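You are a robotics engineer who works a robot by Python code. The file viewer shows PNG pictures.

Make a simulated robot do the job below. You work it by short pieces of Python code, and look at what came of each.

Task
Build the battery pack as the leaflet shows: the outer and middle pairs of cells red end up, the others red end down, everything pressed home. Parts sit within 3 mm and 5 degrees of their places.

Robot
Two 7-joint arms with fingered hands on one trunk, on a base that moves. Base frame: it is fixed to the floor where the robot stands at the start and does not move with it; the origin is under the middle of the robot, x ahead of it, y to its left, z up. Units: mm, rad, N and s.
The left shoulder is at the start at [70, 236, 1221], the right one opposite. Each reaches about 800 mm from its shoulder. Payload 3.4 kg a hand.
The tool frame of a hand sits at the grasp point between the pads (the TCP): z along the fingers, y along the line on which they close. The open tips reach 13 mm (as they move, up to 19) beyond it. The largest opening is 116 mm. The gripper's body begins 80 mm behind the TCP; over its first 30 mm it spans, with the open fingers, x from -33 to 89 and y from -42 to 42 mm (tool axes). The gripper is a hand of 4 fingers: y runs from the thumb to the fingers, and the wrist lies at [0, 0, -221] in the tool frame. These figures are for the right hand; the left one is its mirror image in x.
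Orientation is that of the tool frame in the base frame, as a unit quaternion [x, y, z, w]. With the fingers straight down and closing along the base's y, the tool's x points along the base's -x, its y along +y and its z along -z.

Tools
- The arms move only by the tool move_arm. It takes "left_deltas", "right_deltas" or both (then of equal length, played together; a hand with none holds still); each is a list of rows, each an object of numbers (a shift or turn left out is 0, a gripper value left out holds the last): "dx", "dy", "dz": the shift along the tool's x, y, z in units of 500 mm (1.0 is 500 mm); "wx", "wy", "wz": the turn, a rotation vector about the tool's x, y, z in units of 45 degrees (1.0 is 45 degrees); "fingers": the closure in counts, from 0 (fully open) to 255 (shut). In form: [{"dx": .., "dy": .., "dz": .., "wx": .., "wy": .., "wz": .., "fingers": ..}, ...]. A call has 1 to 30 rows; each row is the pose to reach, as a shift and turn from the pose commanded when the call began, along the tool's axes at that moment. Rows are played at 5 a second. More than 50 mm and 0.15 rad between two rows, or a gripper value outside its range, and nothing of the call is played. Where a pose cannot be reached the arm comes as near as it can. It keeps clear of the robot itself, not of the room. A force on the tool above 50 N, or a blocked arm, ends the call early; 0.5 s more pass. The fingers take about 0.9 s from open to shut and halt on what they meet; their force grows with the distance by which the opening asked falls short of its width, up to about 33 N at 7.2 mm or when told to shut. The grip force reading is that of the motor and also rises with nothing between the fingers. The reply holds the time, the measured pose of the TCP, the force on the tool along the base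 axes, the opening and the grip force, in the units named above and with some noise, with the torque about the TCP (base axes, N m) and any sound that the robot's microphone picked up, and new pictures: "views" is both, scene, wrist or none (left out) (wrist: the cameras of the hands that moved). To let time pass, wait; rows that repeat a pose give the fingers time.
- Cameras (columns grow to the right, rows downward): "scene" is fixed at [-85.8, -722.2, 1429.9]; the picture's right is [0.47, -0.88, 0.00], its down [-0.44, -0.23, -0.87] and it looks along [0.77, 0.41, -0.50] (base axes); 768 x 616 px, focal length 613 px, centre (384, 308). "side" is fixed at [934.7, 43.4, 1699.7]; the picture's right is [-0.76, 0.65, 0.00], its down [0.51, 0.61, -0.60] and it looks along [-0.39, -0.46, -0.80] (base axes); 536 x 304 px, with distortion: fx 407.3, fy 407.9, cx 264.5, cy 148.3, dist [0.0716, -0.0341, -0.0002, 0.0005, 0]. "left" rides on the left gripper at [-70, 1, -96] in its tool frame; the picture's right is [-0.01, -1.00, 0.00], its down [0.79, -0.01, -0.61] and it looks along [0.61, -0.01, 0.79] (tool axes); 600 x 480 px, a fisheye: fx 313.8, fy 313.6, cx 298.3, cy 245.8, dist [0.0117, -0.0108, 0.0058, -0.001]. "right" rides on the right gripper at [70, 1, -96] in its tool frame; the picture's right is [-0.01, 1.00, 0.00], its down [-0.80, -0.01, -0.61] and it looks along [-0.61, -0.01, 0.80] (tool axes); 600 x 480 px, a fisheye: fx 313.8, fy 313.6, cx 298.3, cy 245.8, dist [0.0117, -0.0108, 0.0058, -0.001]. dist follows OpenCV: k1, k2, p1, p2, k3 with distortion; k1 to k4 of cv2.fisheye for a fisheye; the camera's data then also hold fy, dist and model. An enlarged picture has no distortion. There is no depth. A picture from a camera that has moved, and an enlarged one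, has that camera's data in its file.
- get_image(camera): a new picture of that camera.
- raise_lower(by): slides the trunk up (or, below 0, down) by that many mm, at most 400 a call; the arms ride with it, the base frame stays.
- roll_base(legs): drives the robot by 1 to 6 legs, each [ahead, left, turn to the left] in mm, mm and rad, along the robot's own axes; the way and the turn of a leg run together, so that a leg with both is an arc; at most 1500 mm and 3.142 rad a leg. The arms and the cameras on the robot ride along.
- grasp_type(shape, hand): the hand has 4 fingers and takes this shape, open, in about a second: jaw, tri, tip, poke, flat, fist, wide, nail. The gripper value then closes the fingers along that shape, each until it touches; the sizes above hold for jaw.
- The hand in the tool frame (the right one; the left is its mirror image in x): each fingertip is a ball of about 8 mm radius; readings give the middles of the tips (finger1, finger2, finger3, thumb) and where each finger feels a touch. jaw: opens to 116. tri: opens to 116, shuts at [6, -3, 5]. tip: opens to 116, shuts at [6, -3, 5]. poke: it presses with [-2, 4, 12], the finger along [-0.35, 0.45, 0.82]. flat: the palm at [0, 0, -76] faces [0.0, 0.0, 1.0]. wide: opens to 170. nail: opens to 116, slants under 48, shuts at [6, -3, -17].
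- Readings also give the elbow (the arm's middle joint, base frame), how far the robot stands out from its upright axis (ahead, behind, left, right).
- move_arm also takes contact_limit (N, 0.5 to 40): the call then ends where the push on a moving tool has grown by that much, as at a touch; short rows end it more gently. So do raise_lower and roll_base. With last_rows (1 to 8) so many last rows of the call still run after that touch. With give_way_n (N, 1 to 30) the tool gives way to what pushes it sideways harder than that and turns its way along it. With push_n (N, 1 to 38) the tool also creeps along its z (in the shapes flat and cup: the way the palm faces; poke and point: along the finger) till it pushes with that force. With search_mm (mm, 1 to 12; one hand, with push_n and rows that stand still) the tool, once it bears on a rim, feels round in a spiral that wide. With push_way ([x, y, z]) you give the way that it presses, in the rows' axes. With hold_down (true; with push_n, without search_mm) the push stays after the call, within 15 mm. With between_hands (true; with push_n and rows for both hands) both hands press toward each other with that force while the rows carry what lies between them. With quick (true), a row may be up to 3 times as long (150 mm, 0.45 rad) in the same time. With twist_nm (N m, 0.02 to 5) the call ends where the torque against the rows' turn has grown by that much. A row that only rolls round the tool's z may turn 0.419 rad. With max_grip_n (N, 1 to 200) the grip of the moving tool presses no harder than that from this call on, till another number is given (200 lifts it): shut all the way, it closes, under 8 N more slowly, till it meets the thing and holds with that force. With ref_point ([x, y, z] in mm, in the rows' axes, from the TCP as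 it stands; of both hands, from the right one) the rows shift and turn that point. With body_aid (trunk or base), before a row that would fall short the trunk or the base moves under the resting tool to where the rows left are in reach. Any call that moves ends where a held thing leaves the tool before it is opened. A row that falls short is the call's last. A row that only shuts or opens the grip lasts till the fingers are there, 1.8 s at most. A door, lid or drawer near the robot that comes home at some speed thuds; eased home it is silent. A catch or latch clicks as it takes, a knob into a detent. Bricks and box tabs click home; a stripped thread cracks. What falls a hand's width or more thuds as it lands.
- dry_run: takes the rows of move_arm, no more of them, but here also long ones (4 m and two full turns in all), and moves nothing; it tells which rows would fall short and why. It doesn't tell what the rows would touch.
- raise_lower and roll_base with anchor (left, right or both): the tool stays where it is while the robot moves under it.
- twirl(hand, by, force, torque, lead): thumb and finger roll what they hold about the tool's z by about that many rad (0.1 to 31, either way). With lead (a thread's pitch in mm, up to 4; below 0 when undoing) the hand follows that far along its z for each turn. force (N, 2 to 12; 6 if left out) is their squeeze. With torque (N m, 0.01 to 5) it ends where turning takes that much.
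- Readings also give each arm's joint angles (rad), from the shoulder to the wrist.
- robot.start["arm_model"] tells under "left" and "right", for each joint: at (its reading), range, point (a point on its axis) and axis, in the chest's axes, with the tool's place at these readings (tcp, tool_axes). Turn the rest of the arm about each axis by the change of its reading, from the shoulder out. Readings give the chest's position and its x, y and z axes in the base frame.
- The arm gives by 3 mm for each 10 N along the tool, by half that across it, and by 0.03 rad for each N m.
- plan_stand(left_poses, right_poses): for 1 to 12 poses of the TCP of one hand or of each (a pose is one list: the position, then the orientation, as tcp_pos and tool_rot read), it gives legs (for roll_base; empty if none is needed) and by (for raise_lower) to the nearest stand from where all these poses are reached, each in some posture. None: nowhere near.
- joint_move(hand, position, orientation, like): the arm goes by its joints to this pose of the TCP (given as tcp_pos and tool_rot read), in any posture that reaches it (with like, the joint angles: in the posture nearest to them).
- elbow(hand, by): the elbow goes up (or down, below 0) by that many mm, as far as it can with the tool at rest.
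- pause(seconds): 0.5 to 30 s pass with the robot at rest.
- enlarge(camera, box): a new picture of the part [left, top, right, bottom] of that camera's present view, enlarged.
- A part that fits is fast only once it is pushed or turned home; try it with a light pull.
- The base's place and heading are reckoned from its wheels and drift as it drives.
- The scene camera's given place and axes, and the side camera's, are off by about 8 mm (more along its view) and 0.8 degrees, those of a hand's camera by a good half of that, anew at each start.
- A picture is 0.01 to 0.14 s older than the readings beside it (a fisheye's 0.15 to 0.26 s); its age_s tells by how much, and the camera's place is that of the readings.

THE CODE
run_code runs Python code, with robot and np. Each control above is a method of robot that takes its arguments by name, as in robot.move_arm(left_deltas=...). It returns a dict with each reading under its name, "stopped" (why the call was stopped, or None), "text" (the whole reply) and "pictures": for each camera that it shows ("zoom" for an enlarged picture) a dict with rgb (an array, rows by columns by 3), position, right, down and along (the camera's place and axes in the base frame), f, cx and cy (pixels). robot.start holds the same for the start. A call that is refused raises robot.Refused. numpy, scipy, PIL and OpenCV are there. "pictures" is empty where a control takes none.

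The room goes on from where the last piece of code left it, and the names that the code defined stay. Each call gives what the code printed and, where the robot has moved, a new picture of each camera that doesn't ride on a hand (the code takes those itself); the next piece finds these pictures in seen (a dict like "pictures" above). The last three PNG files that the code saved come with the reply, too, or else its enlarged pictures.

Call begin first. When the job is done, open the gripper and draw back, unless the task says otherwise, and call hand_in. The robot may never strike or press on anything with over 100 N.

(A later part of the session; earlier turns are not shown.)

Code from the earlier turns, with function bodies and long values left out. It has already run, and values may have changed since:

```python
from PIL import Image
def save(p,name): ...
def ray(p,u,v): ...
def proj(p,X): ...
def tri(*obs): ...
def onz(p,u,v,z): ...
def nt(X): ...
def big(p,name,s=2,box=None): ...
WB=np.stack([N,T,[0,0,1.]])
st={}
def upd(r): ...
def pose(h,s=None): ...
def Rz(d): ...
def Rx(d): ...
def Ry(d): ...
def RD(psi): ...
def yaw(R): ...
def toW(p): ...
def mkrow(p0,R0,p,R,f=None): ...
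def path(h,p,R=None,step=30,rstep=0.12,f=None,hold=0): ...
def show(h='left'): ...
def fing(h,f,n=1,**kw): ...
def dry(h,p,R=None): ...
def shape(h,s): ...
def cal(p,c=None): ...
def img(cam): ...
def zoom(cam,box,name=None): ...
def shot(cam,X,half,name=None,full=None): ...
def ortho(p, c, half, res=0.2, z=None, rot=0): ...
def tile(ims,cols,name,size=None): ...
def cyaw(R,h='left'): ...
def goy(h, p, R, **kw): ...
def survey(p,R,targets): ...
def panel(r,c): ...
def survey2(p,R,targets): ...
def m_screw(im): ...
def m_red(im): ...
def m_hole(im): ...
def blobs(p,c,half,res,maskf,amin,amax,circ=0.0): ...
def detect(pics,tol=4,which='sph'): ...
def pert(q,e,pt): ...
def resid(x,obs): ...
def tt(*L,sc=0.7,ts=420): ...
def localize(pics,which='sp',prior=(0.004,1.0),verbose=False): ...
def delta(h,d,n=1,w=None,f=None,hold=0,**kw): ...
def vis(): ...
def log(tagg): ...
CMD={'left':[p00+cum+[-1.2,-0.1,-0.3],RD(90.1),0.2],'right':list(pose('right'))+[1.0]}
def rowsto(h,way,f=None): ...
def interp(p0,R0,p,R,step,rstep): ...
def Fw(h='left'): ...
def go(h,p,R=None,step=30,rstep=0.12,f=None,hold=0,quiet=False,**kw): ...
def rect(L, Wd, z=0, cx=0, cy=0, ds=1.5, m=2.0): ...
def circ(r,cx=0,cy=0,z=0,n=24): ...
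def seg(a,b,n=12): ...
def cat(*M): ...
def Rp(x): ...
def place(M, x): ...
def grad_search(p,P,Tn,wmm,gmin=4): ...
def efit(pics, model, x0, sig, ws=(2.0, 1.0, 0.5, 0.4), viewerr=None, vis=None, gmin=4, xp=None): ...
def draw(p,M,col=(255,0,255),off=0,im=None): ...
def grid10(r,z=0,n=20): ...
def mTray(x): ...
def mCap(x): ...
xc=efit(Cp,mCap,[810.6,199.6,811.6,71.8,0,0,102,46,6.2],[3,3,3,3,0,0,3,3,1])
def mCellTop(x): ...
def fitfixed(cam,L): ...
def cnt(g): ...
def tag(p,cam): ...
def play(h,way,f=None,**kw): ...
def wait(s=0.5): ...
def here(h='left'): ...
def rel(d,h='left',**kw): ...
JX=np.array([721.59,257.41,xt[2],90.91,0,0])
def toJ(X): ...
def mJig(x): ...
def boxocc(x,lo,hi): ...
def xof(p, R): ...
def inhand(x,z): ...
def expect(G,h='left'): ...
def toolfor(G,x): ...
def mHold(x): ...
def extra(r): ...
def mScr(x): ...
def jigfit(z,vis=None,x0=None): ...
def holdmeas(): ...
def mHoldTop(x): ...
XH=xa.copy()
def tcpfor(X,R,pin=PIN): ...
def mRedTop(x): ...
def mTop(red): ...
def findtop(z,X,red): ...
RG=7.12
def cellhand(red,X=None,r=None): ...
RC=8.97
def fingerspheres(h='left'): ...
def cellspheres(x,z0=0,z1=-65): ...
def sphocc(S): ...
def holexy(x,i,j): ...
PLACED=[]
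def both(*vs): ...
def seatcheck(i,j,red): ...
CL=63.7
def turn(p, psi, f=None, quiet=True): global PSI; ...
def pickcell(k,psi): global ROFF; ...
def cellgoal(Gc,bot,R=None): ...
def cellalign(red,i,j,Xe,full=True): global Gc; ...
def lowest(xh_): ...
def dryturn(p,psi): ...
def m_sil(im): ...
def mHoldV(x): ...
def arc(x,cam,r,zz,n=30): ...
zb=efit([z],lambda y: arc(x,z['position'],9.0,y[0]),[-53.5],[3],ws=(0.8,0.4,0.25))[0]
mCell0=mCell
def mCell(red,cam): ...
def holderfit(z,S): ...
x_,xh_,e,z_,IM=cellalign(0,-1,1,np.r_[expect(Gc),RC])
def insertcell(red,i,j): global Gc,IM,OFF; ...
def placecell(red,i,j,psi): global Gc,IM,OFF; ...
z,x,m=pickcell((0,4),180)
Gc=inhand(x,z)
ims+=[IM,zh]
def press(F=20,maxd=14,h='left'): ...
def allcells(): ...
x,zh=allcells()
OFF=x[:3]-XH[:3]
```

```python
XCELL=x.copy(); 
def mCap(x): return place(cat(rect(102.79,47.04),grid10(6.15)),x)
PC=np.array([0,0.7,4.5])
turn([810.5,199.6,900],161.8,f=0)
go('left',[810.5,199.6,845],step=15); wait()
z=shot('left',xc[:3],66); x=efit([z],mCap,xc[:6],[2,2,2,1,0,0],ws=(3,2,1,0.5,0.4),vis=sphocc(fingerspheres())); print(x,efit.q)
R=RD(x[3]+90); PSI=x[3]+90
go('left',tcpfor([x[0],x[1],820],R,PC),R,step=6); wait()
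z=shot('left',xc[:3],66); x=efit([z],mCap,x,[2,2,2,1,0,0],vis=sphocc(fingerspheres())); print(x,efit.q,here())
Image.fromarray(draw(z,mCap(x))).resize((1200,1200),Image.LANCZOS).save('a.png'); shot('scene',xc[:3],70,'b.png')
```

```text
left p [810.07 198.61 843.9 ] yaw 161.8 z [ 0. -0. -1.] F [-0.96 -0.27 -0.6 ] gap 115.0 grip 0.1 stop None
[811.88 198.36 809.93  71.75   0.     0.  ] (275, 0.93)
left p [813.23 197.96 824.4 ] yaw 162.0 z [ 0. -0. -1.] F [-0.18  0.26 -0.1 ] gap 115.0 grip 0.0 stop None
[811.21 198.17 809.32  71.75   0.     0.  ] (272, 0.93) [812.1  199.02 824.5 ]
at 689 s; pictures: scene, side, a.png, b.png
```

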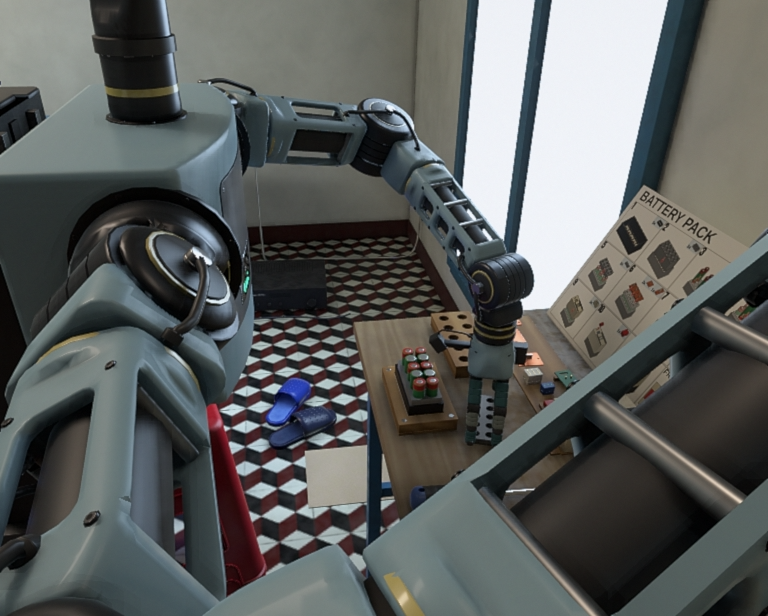

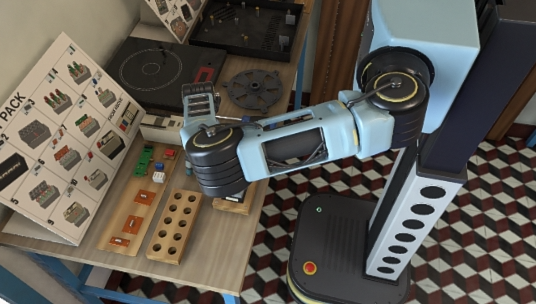

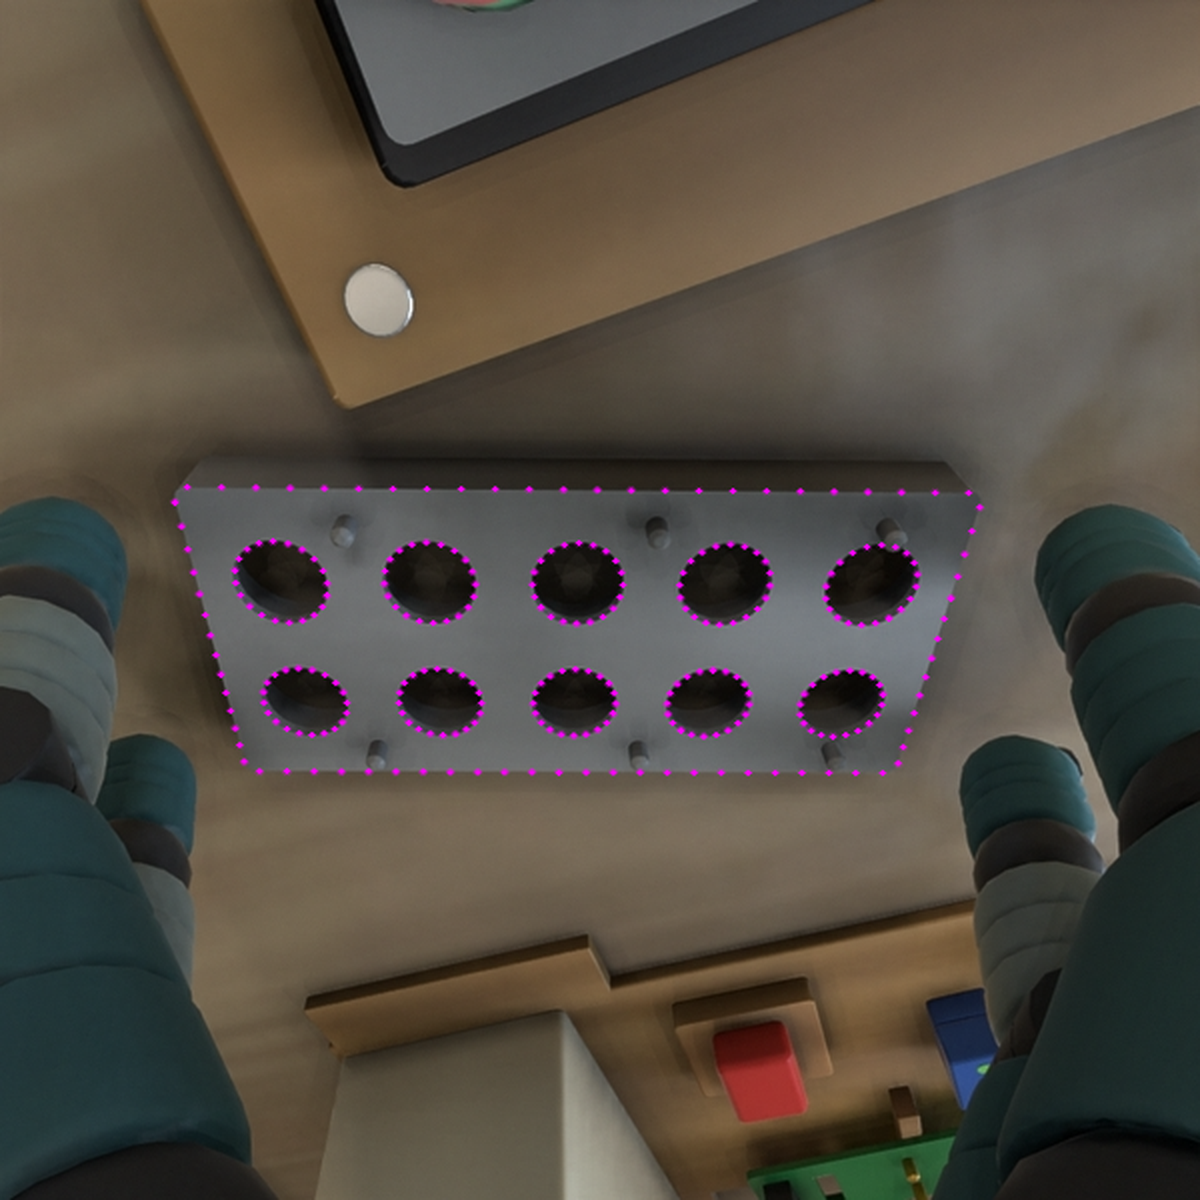

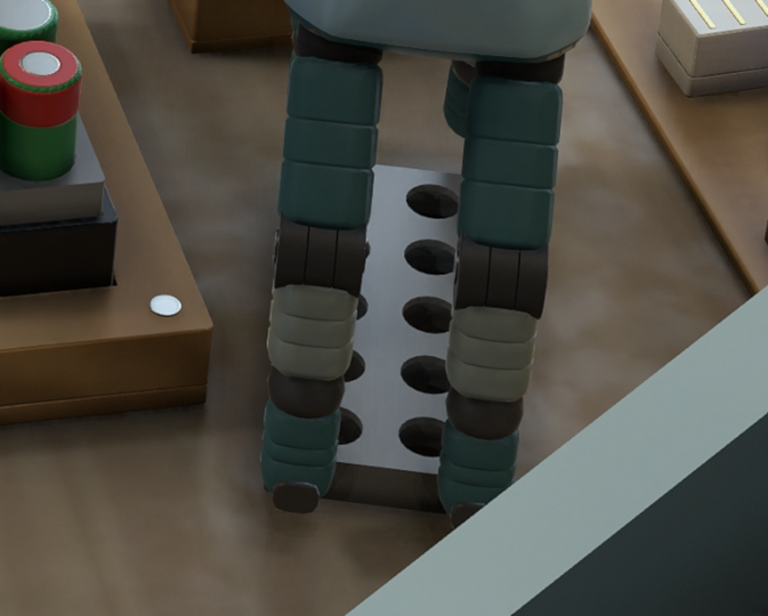

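```python
go('left',tcpfor([x[0],x[1],814],R,PC),R,step=3,quiet=True)
r=rel([0,0,-8],step=1,contact_limit=3); print(here(),st.get('left_touch'))
rel([0,0,0.5],quiet=True)
fing('left',cnt(80),max_grip_n=16); wait(); show(); print(st['left_fingertips'],st.get('left_touch'))
rel([0,0,12],step=2); wait(); show(); print(st.get('left_touch'))
z=shot('left',here(),66); x1=efit([z],mCap,x+[0,0,12,0,0,0],[2,2,2,1,2,2],ws=(3,2,1,0.5,0.4),vis=sphocc(fingerspheres())); print(x1,efit.q,here())
G=inhand(x1,z)
Image.fromarray(draw(z,mCap(x1))).save('a.png'); shot('scene',xc[:3],70,'b.png')
```

```text
>> stopped in row 8 (left hand): the force on the tool changed by as much as was asked; the commanded pose now lies on the row's line, as far along as the tool got
left p [811.39 198.86 812.7 ] yaw 161.8 z [ 0. -0. -1.] F [ 0.51 -1.14  2.3 ] gap 115.6 grip 0.1 stop stopped in row 8 (left hand): the force on the tool changed by as much as was asked; the commanded pose now lies on the row's line, as far along as the tool got
[811.43 198.84 812.01] [None, [18.9, 65.4, 11.9], [18.5, -66.6, 12.2], [-19.4, -66.8, 11.8]]
left p [812.51 198.01 812.1 ] yaw 161.8 z [ 0. -0. -1.] F [ 0.28 -0.46  1.7 ] gap 99.2 grip 15.9 stop None
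[[-19.8, 58.6, 4.7], [19.1, 59.5, 5.0], [18.8, -56.7, 4.2], [-19.1, -55.9, 5.3]] [[-18.2, 53.6, 2.3], [19.6, 54.0, 2.8], [18.4, -51.6, 3.0], [-18.5, -51.3, 2.9]]
left p [811.52 199.52 823.9 ] yaw 162.0 z [ 0. -0. -1.] F [ 0.77  0.67 -0.7 ] gap 99.2 grip 15.8 stop None
left p [811.52 199.52 824.  ] yaw 161.8 z [ 0. -0. -1.] F [-0.76  0.33 -0.5 ] gap 99.2 grip 15.5 stop None
[[-19.6, 53.3, 1.2], [19.2, 53.5, 2.9], [19.4, -51.0, 3.7], [-19.3, -51.0, 3.2]]
[811.41 197.44 821.27  71.98   0.14   0.65] (257, 0.91) [811.43 198.84 824.51]
at 698 s; pictures: scene, side, a.png, b.png
```

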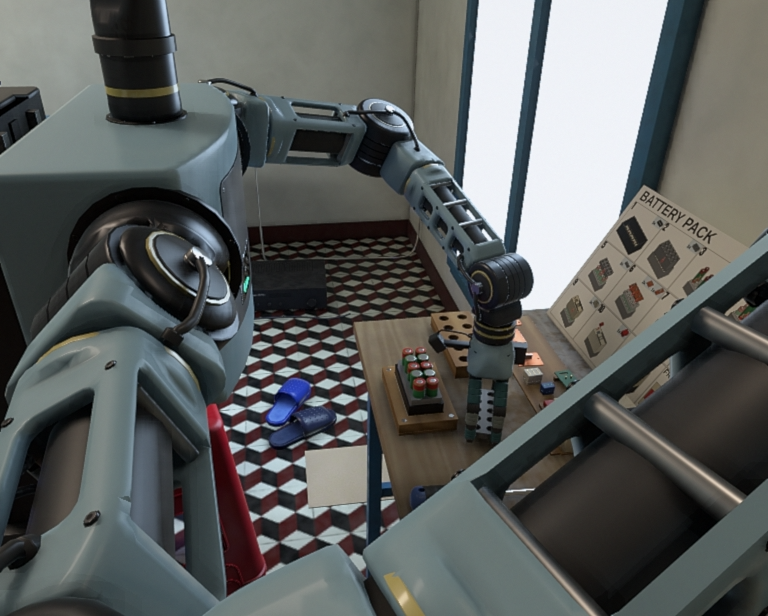

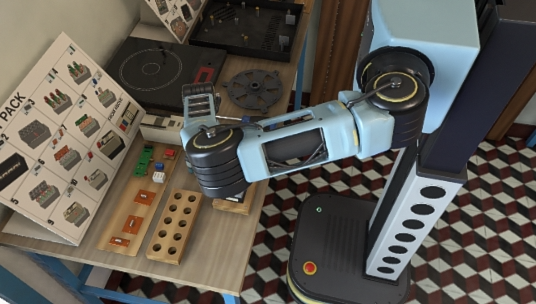

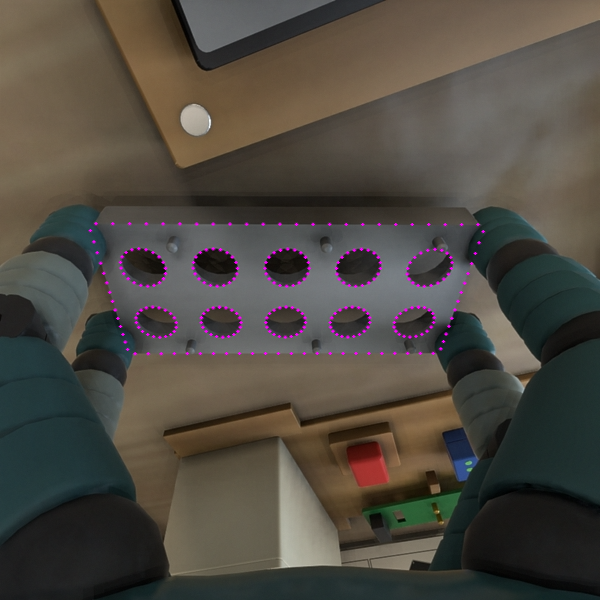

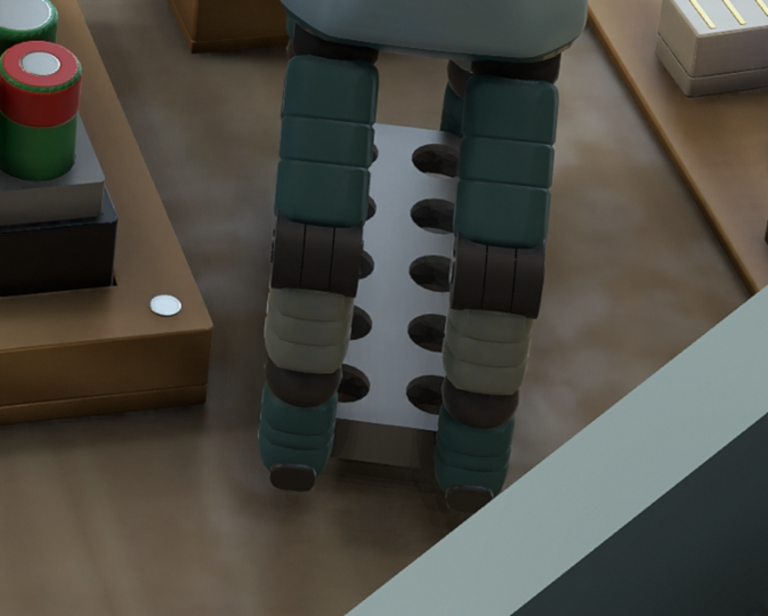

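```python
rel([0,0,78],step=8,quiet=True)
p,R=toolfor(G,[762,257,897,91.25,0,0]); go('left',p,R,step=12,rstep=0.06); PSI=181.25; wait()
z=shot('left',[735,257,870],72)
xa=efit([z],mCap,expect(G),[2,2,2,1,2,2],vis=sphocc(fingerspheres())); print('cap',xa,efit.q); G=inhand(xa,z)
v=both(sphocc(fingerspheres()),boxocc(xa,[-52.5,-24.5,-11],[52.5,24.5,0]))
xj=jigfit(z,v); print('jig',xj,efit.q)
def mTops(x): return place(cat(*[circ(8.05,20*i,10*j,24.4,24) if red else circ(RG,20*i,10*j,23.6,24) for i,j,red in PLACED]),x)
x0=XH.copy(); x0[:3]+=xj[:3]-JX[:3]+[-0.5,0,0]
xt_=efit([z],mTops,x0,[2,2,1,0.5,0,0],ws=(1.5,1.0,0.7,0.6),vis=v); print('tops',xt_,efit.q)
DT=xt_-xj; print(DT)
im=draw(z,mCap(xa)); im=draw(z,mScr(xj),(0,255,0),im=im); im=draw(z,mTops(xt_),(255,255,0),im=im); Image.fromarray(im).resize((1200,1200),Image.LANCZOS).save('a.png')
def capmeas():
    global G
    z=shot('left',[715,257,865],74)
    xa=efit([z],mCap,expect(G),[2,2,2,1,2,2],vis=sphocc(fingerspheres())); qa=efit.q; G=inhand(xa,z)
    v=both(sphocc(fingerspheres()),boxocc(xa,[-52.5,-24.5,-11],[52.5,24.5,0]))
    xj=jigfit(z,v); tg=xj+DT; tg[2]+=24.4
    bot=xa[:3]+Rp(xa)@[0,0,-10]; e=tg[:3]-bot
    print('cap',xa,qa,'jig',xj[:4],efit.q,'err',e,'dyaw',round(tg[3]-xa[3],2))
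    im=draw(z,mCap(xa)); im=draw(z,mScr(xj),(0,255,0),im=im)
    return xa,e,tg,im
p,R=toolfor(G,[xt_[0],xt_[1],893,xt_[3],0,0]); go('left',p,R,step=10); rel([0,0,-4]); wait()
xa,e,tg,im=capmeas(); Image.fromarray(im).resize((1200,1200),Image.LANCZOS).save('b.png'); shot('scene',[722,240,870],50,'c.png')
```

```text
left p [761.95 258.82 900.1 ] yaw -179.2 z [ 0.01 -0.   -1.  ] F [-0.21 -0.6  -0.2 ] gap 99.1 grip 16.2 stop None
cap [762.12 257.18 896.95  90.76  -0.08   0.08] (258, 0.82)
jig [721.57 256.42 838.92  90.93   0.     0.  ] (108, 0.36)
tops [722.29 255.08 848.13  90.75   0.     0.  ] (231, 0.58)
[ 0.73 -1.34  9.21 -0.18  0.    0.  ]
left p [721.29 258.82 895.9 ] yaw -179.2 z [ 0.01 -0.   -1.  ] F [-0.13 -0.66 -0.4 ] gap 99.1 grip 16.4 stop None
left p [721.89 257.47 893.3 ] yaw -179.4 z [ 0.01 -0.   -1.  ] F [0.78 0.53 0.7 ] gap 99.1 grip 16.6 stop None
cap [722.15 255.72 888.95  90.79   0.04   0.21] (255, 0.91) jig [720.83 257.09 838.72  90.83] (64, 0.69) err [-0.56  0.03 -6.62] dyaw -0.14
at 705 s; pictures: scene, side, a.png, b.png, c.png
```

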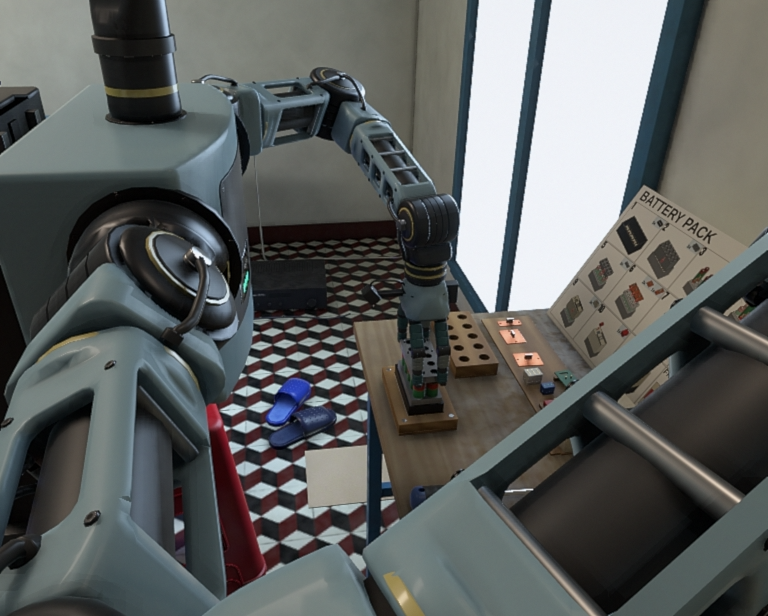

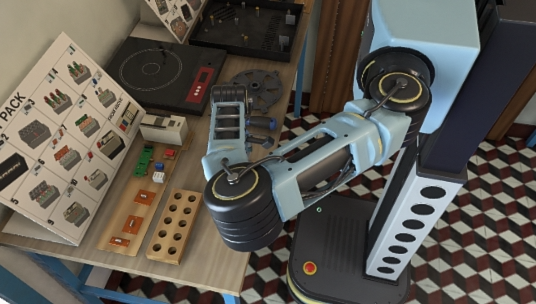

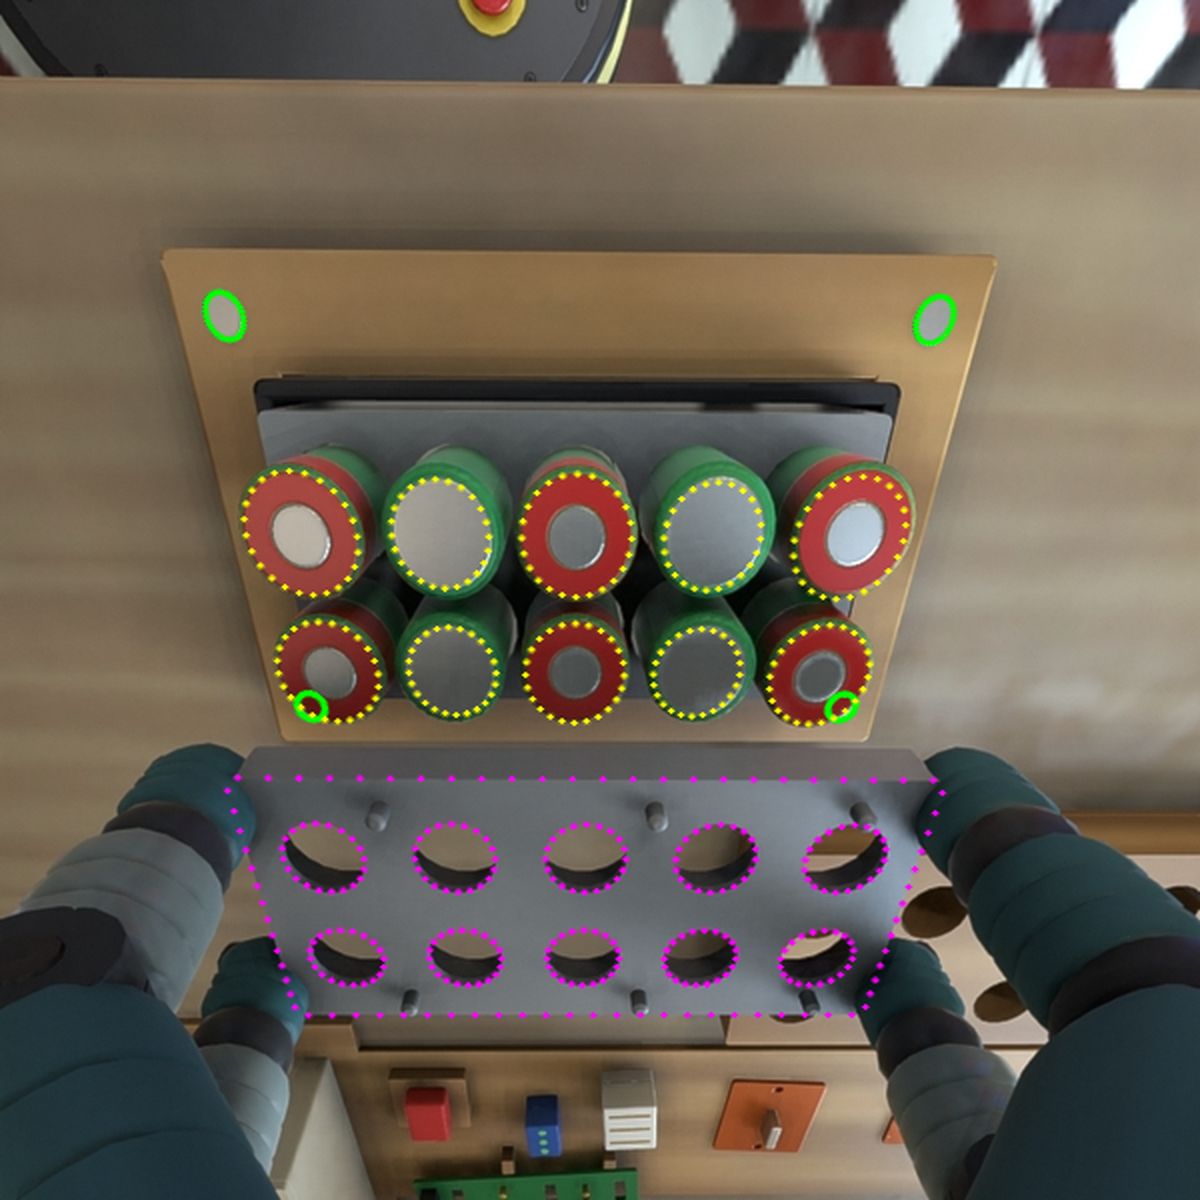

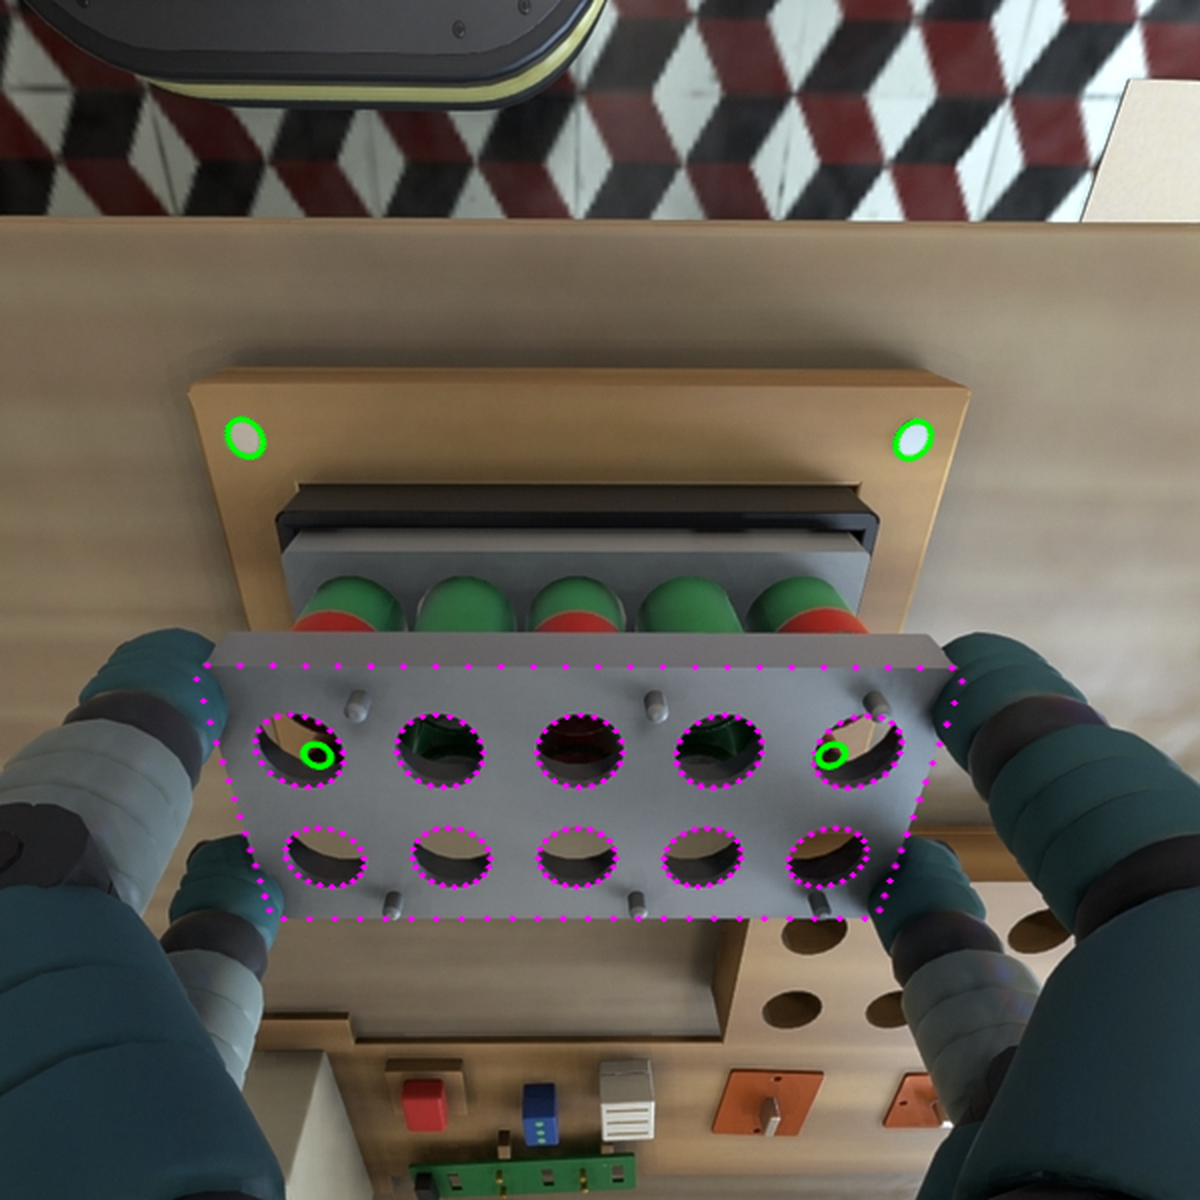

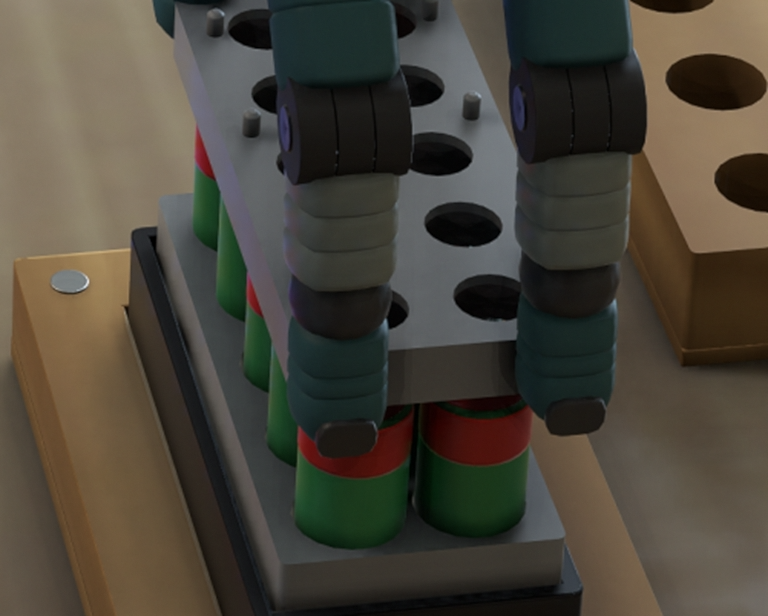

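```python
rel([e[0]*0.8,e[1],e[2]+2]); wait(); xa,e,tg,im=capmeas()
r=rel([e[0]*0.7,e[1]*0.7,-10],step=1,contact_limit=3); wait(); show()
xa,e,tg,im=capmeas(); Image.fromarray(im).resize((1200,1200),Image.LANCZOS).save('b.png'); shot('scene',[722,240,870],50,'c.png')
```

```text
left p [723.04 256.34 887.9 ] yaw -179.4 z [ 0.01 -0.   -1.  ] F [-0.28 -0.04  0.  ] gap 99.1 grip 16.5 stop None
cap [721.68 255.74 884.38  90.85   0.01   0.37] (255, 0.88) jig [720.36 257.62 838.5   90.88] (64, 0.72) err [-0.53  0.54 -2.27] dyaw -0.15
   >> stopped in row 6 (left hand): the force on the tool changed by as much as was asked; the commanded pose now lies on the row's line, as far along as the tool got
left p [722.95 257.54 886.4 ] yaw -179.4 z [ 0.01 -0.   -1.  ] F [ 0.32 -0.24  0.3 ] gap 99.1 grip 15.5 stop stopped in row 6 (left hand): the force on the tool changed by as much as was asked; the commanded pose now lies on the row's line, as far along as the tool got
left p [722.95 257.54 886.3 ] yaw -179.4 z [ 0.01 -0.   -1.  ] F [ 0.04 -0.28  1.8 ] gap 99.1 grip 16.4 stop None
cap [721.66 255.75 883.43  90.81  -0.03   0.35] (256, 0.91) jig [720.01 257.25 838.96  90.84] (64, 0.7) err [-0.86  0.17 -0.85] dyaw -0.16
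at 708 s; pictures: scene, side, b.png, c.png
```

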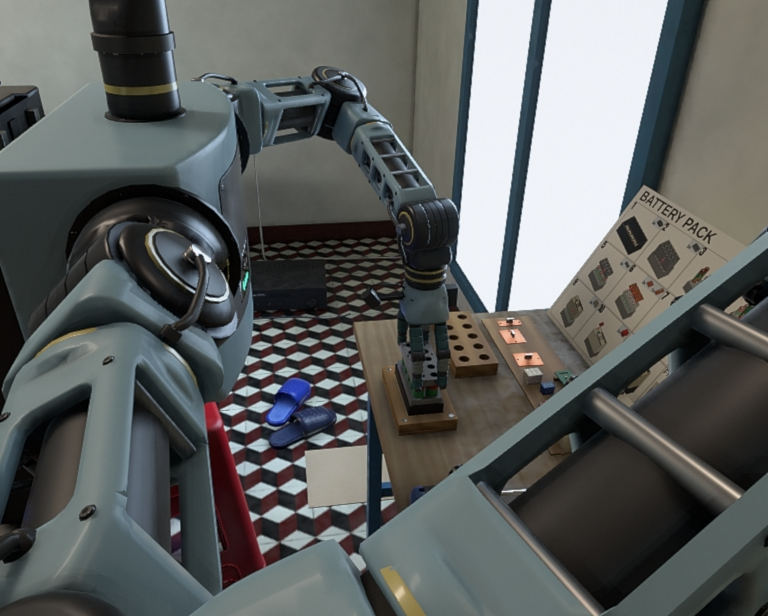

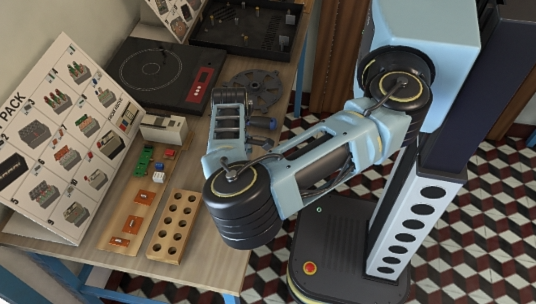

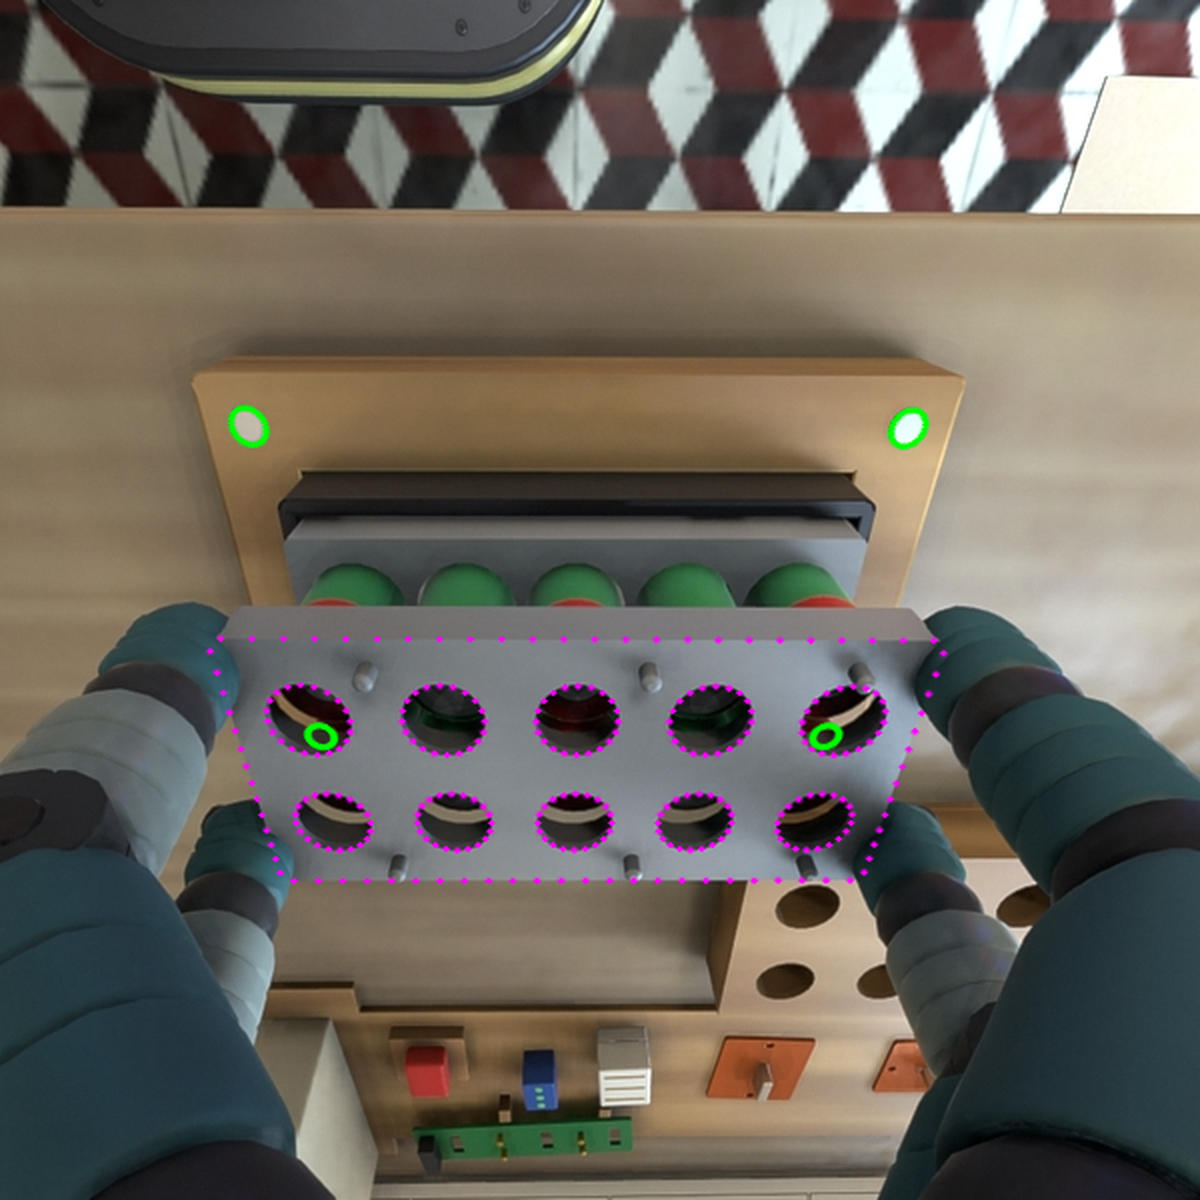

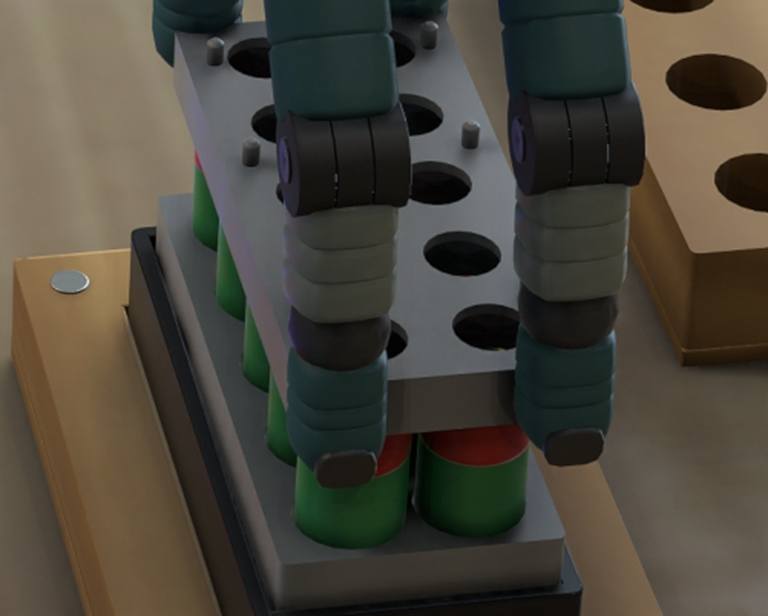

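```python
rel([0,0,2],quiet=True); rel([-1.0,0.15,-2],quiet=True); wait(); xa,e,tg,im=capmeas()
def wiggle(rad,push,turns=2,n=8,h='left',yawamp=0):
    p,R=CMD[h][:2]; way=[]
    for k in range(1,turns*n+1):
        a=2*np.pi*k/n; way.append((p+rad*np.array([np.cos(a),np.sin(a),0]),Rz(yawamp*np.sin(a*1.5))@R))
    way+=[(p,R)]*3
    r=play(h,way,push_n=push); print('  wiggle',pose(h)[0],WB@np.array(st.get(h+'_mean force',[0,0,0])),r['stopped']); return r
wiggle(1.0,3); wait(); xa,e,tg,im=capmeas()
Image.fromarray(im).resize((1200,1200),Image.LANCZOS).save('b.png'); shot('scene',[722,240,870],50,'c.png')
```

```text
cap [720.66 255.91 883.3   90.73   0.08   0.22] (255, 0.89) jig [720.71 257.71 838.67  90.76] (64, 0.66) err [ 0.81  0.44 -1.01] dyaw -0.15
  wiggle [721.35 256.76 877.2 ] [0.26 0.17 3.61] None
cap [720.79 255.94 873.18  90.87  -0.08   0.12] (251, 0.73) jig [720.29 257.22 837.61  90.89] (64, 0.72) err [ 0.25 -0.05  8.04] dyaw -0.17
at 715 s; pictures: scene, side, b.png, c.png
```

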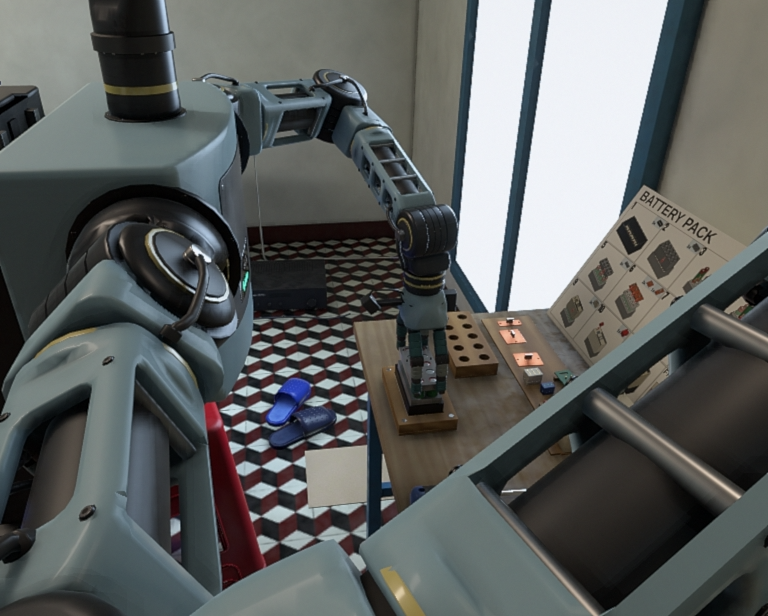

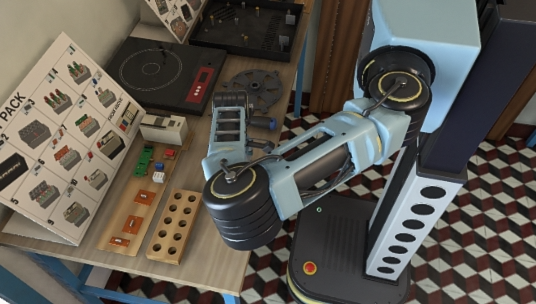

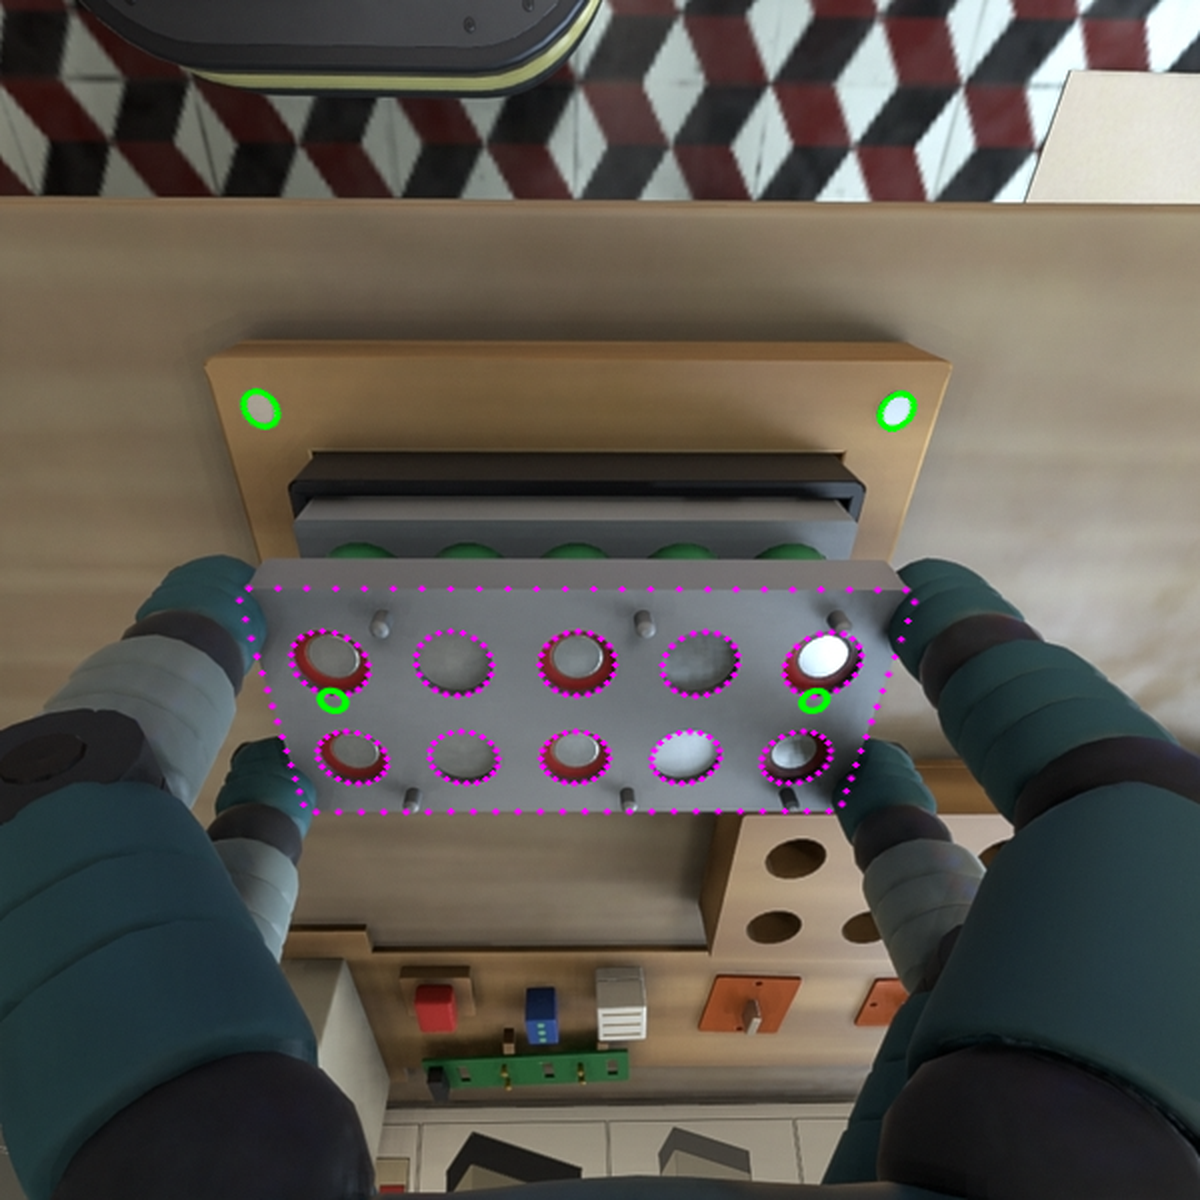

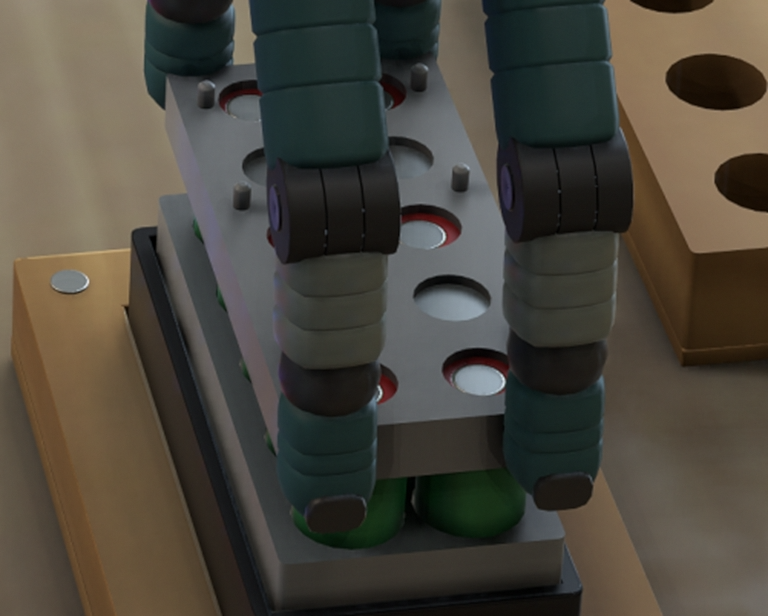

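```python
fing('left',0); rel([0,0,30],step=6,quiet=True)
turn([721.5,256.5,905],91,f=cnt(60)); wait()
XCAP=np.array([722.3,256.1,874.4,90.8,0,0])
def capfit(z=None,vis=None,x0=None,sig=(2,2,2,1,1,1),ws=(2.5,1.2,0.6,0.4)):
    z=z or shot('left',XCAP[:3]+[0,5,-5],62)
    x=efit([z],mCap,XCAP if x0 is None else x0,sig,ws=ws,vis=vis or sphocc(fingerspheres())); return z,x
z,x=capfit(); q=efit.q; xj=jigfit(z,boxocc(x,[-55,-27,-60],[55,27,0])); print('cap',x,q,'rel jig',x[:3]-xj[:3])
fing('left',255,max_grip_n=200)
go('left',[x[0]+0.7,x[1],897],quiet=True); press(30)
go('left',[721.5,256.5,905],f=cnt(60)); wait()
z,x=capfit(); q=efit.q; xj=jigfit(z,boxocc(x,[-55,-27,-60],[55,27,0])); print('cap',x,q,'rel jig',x[:3]-xj[:3])
XCAP=x.copy(); XCAP[:3]+=JX[:3]-xj[:3]; XCAP[4:]=0
Image.fromarray(draw(z,mCap(x))).resize((1200,1200),Image.LANCZOS).save('a.png'); shot('scene',[722,240,860],50,'c.png')
zc1=z; xc1=x
```

```text
cap [721.03 256.64 873.93  90.93  -0.11  -0.01] (267, 0.71) rel jig [ 0.84 -0.99 35.33]
   >> stopped in row 8 (left hand): the force on the tool changed by as much as was asked; the commanded pose now lies on the row's line, as far along as the tool got
   >> stops so far: 1, the hardest at 67 N
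   >> stopped in row 2 (left hand): the force on the tool passed its limit at 67 N (the readings are from after the stop); the commanded pose is now the measured one
  touch at 889.7 [(np.float64(-0.1), 3.4), (np.float64(-0.3), 7.8), (np.float64(-0.4), 11.4), (np.float64(-0.4), 14.3), (np.float64(-0.4), 19.8), (np.float64(-0.8), 22.0), (np.float64(-0.9), 25.4), (np.float64(-0.3), 25.4)]
   >> stops so far: 1, the hardest at 67 N
   >> stops so far: 1, the hardest at 67 N
left p [723.04 257.98 903.9 ] yaw 91.1 z [ 0.   -0.01 -1.  ] F [-0.36  0.02 -0.3 ] gap 48.2 grip 0.1 stop None
   >> stops so far: 1, the hardest at 67 N
cap [720.08 256.09 875.79  91.09  -0.16  -0.05] (269, 0.72) rel jig [ 0.33 -1.34 35.91]
at 734 s; hardest force stop 67 N; pictures: scene, side, a.png, c.png
```

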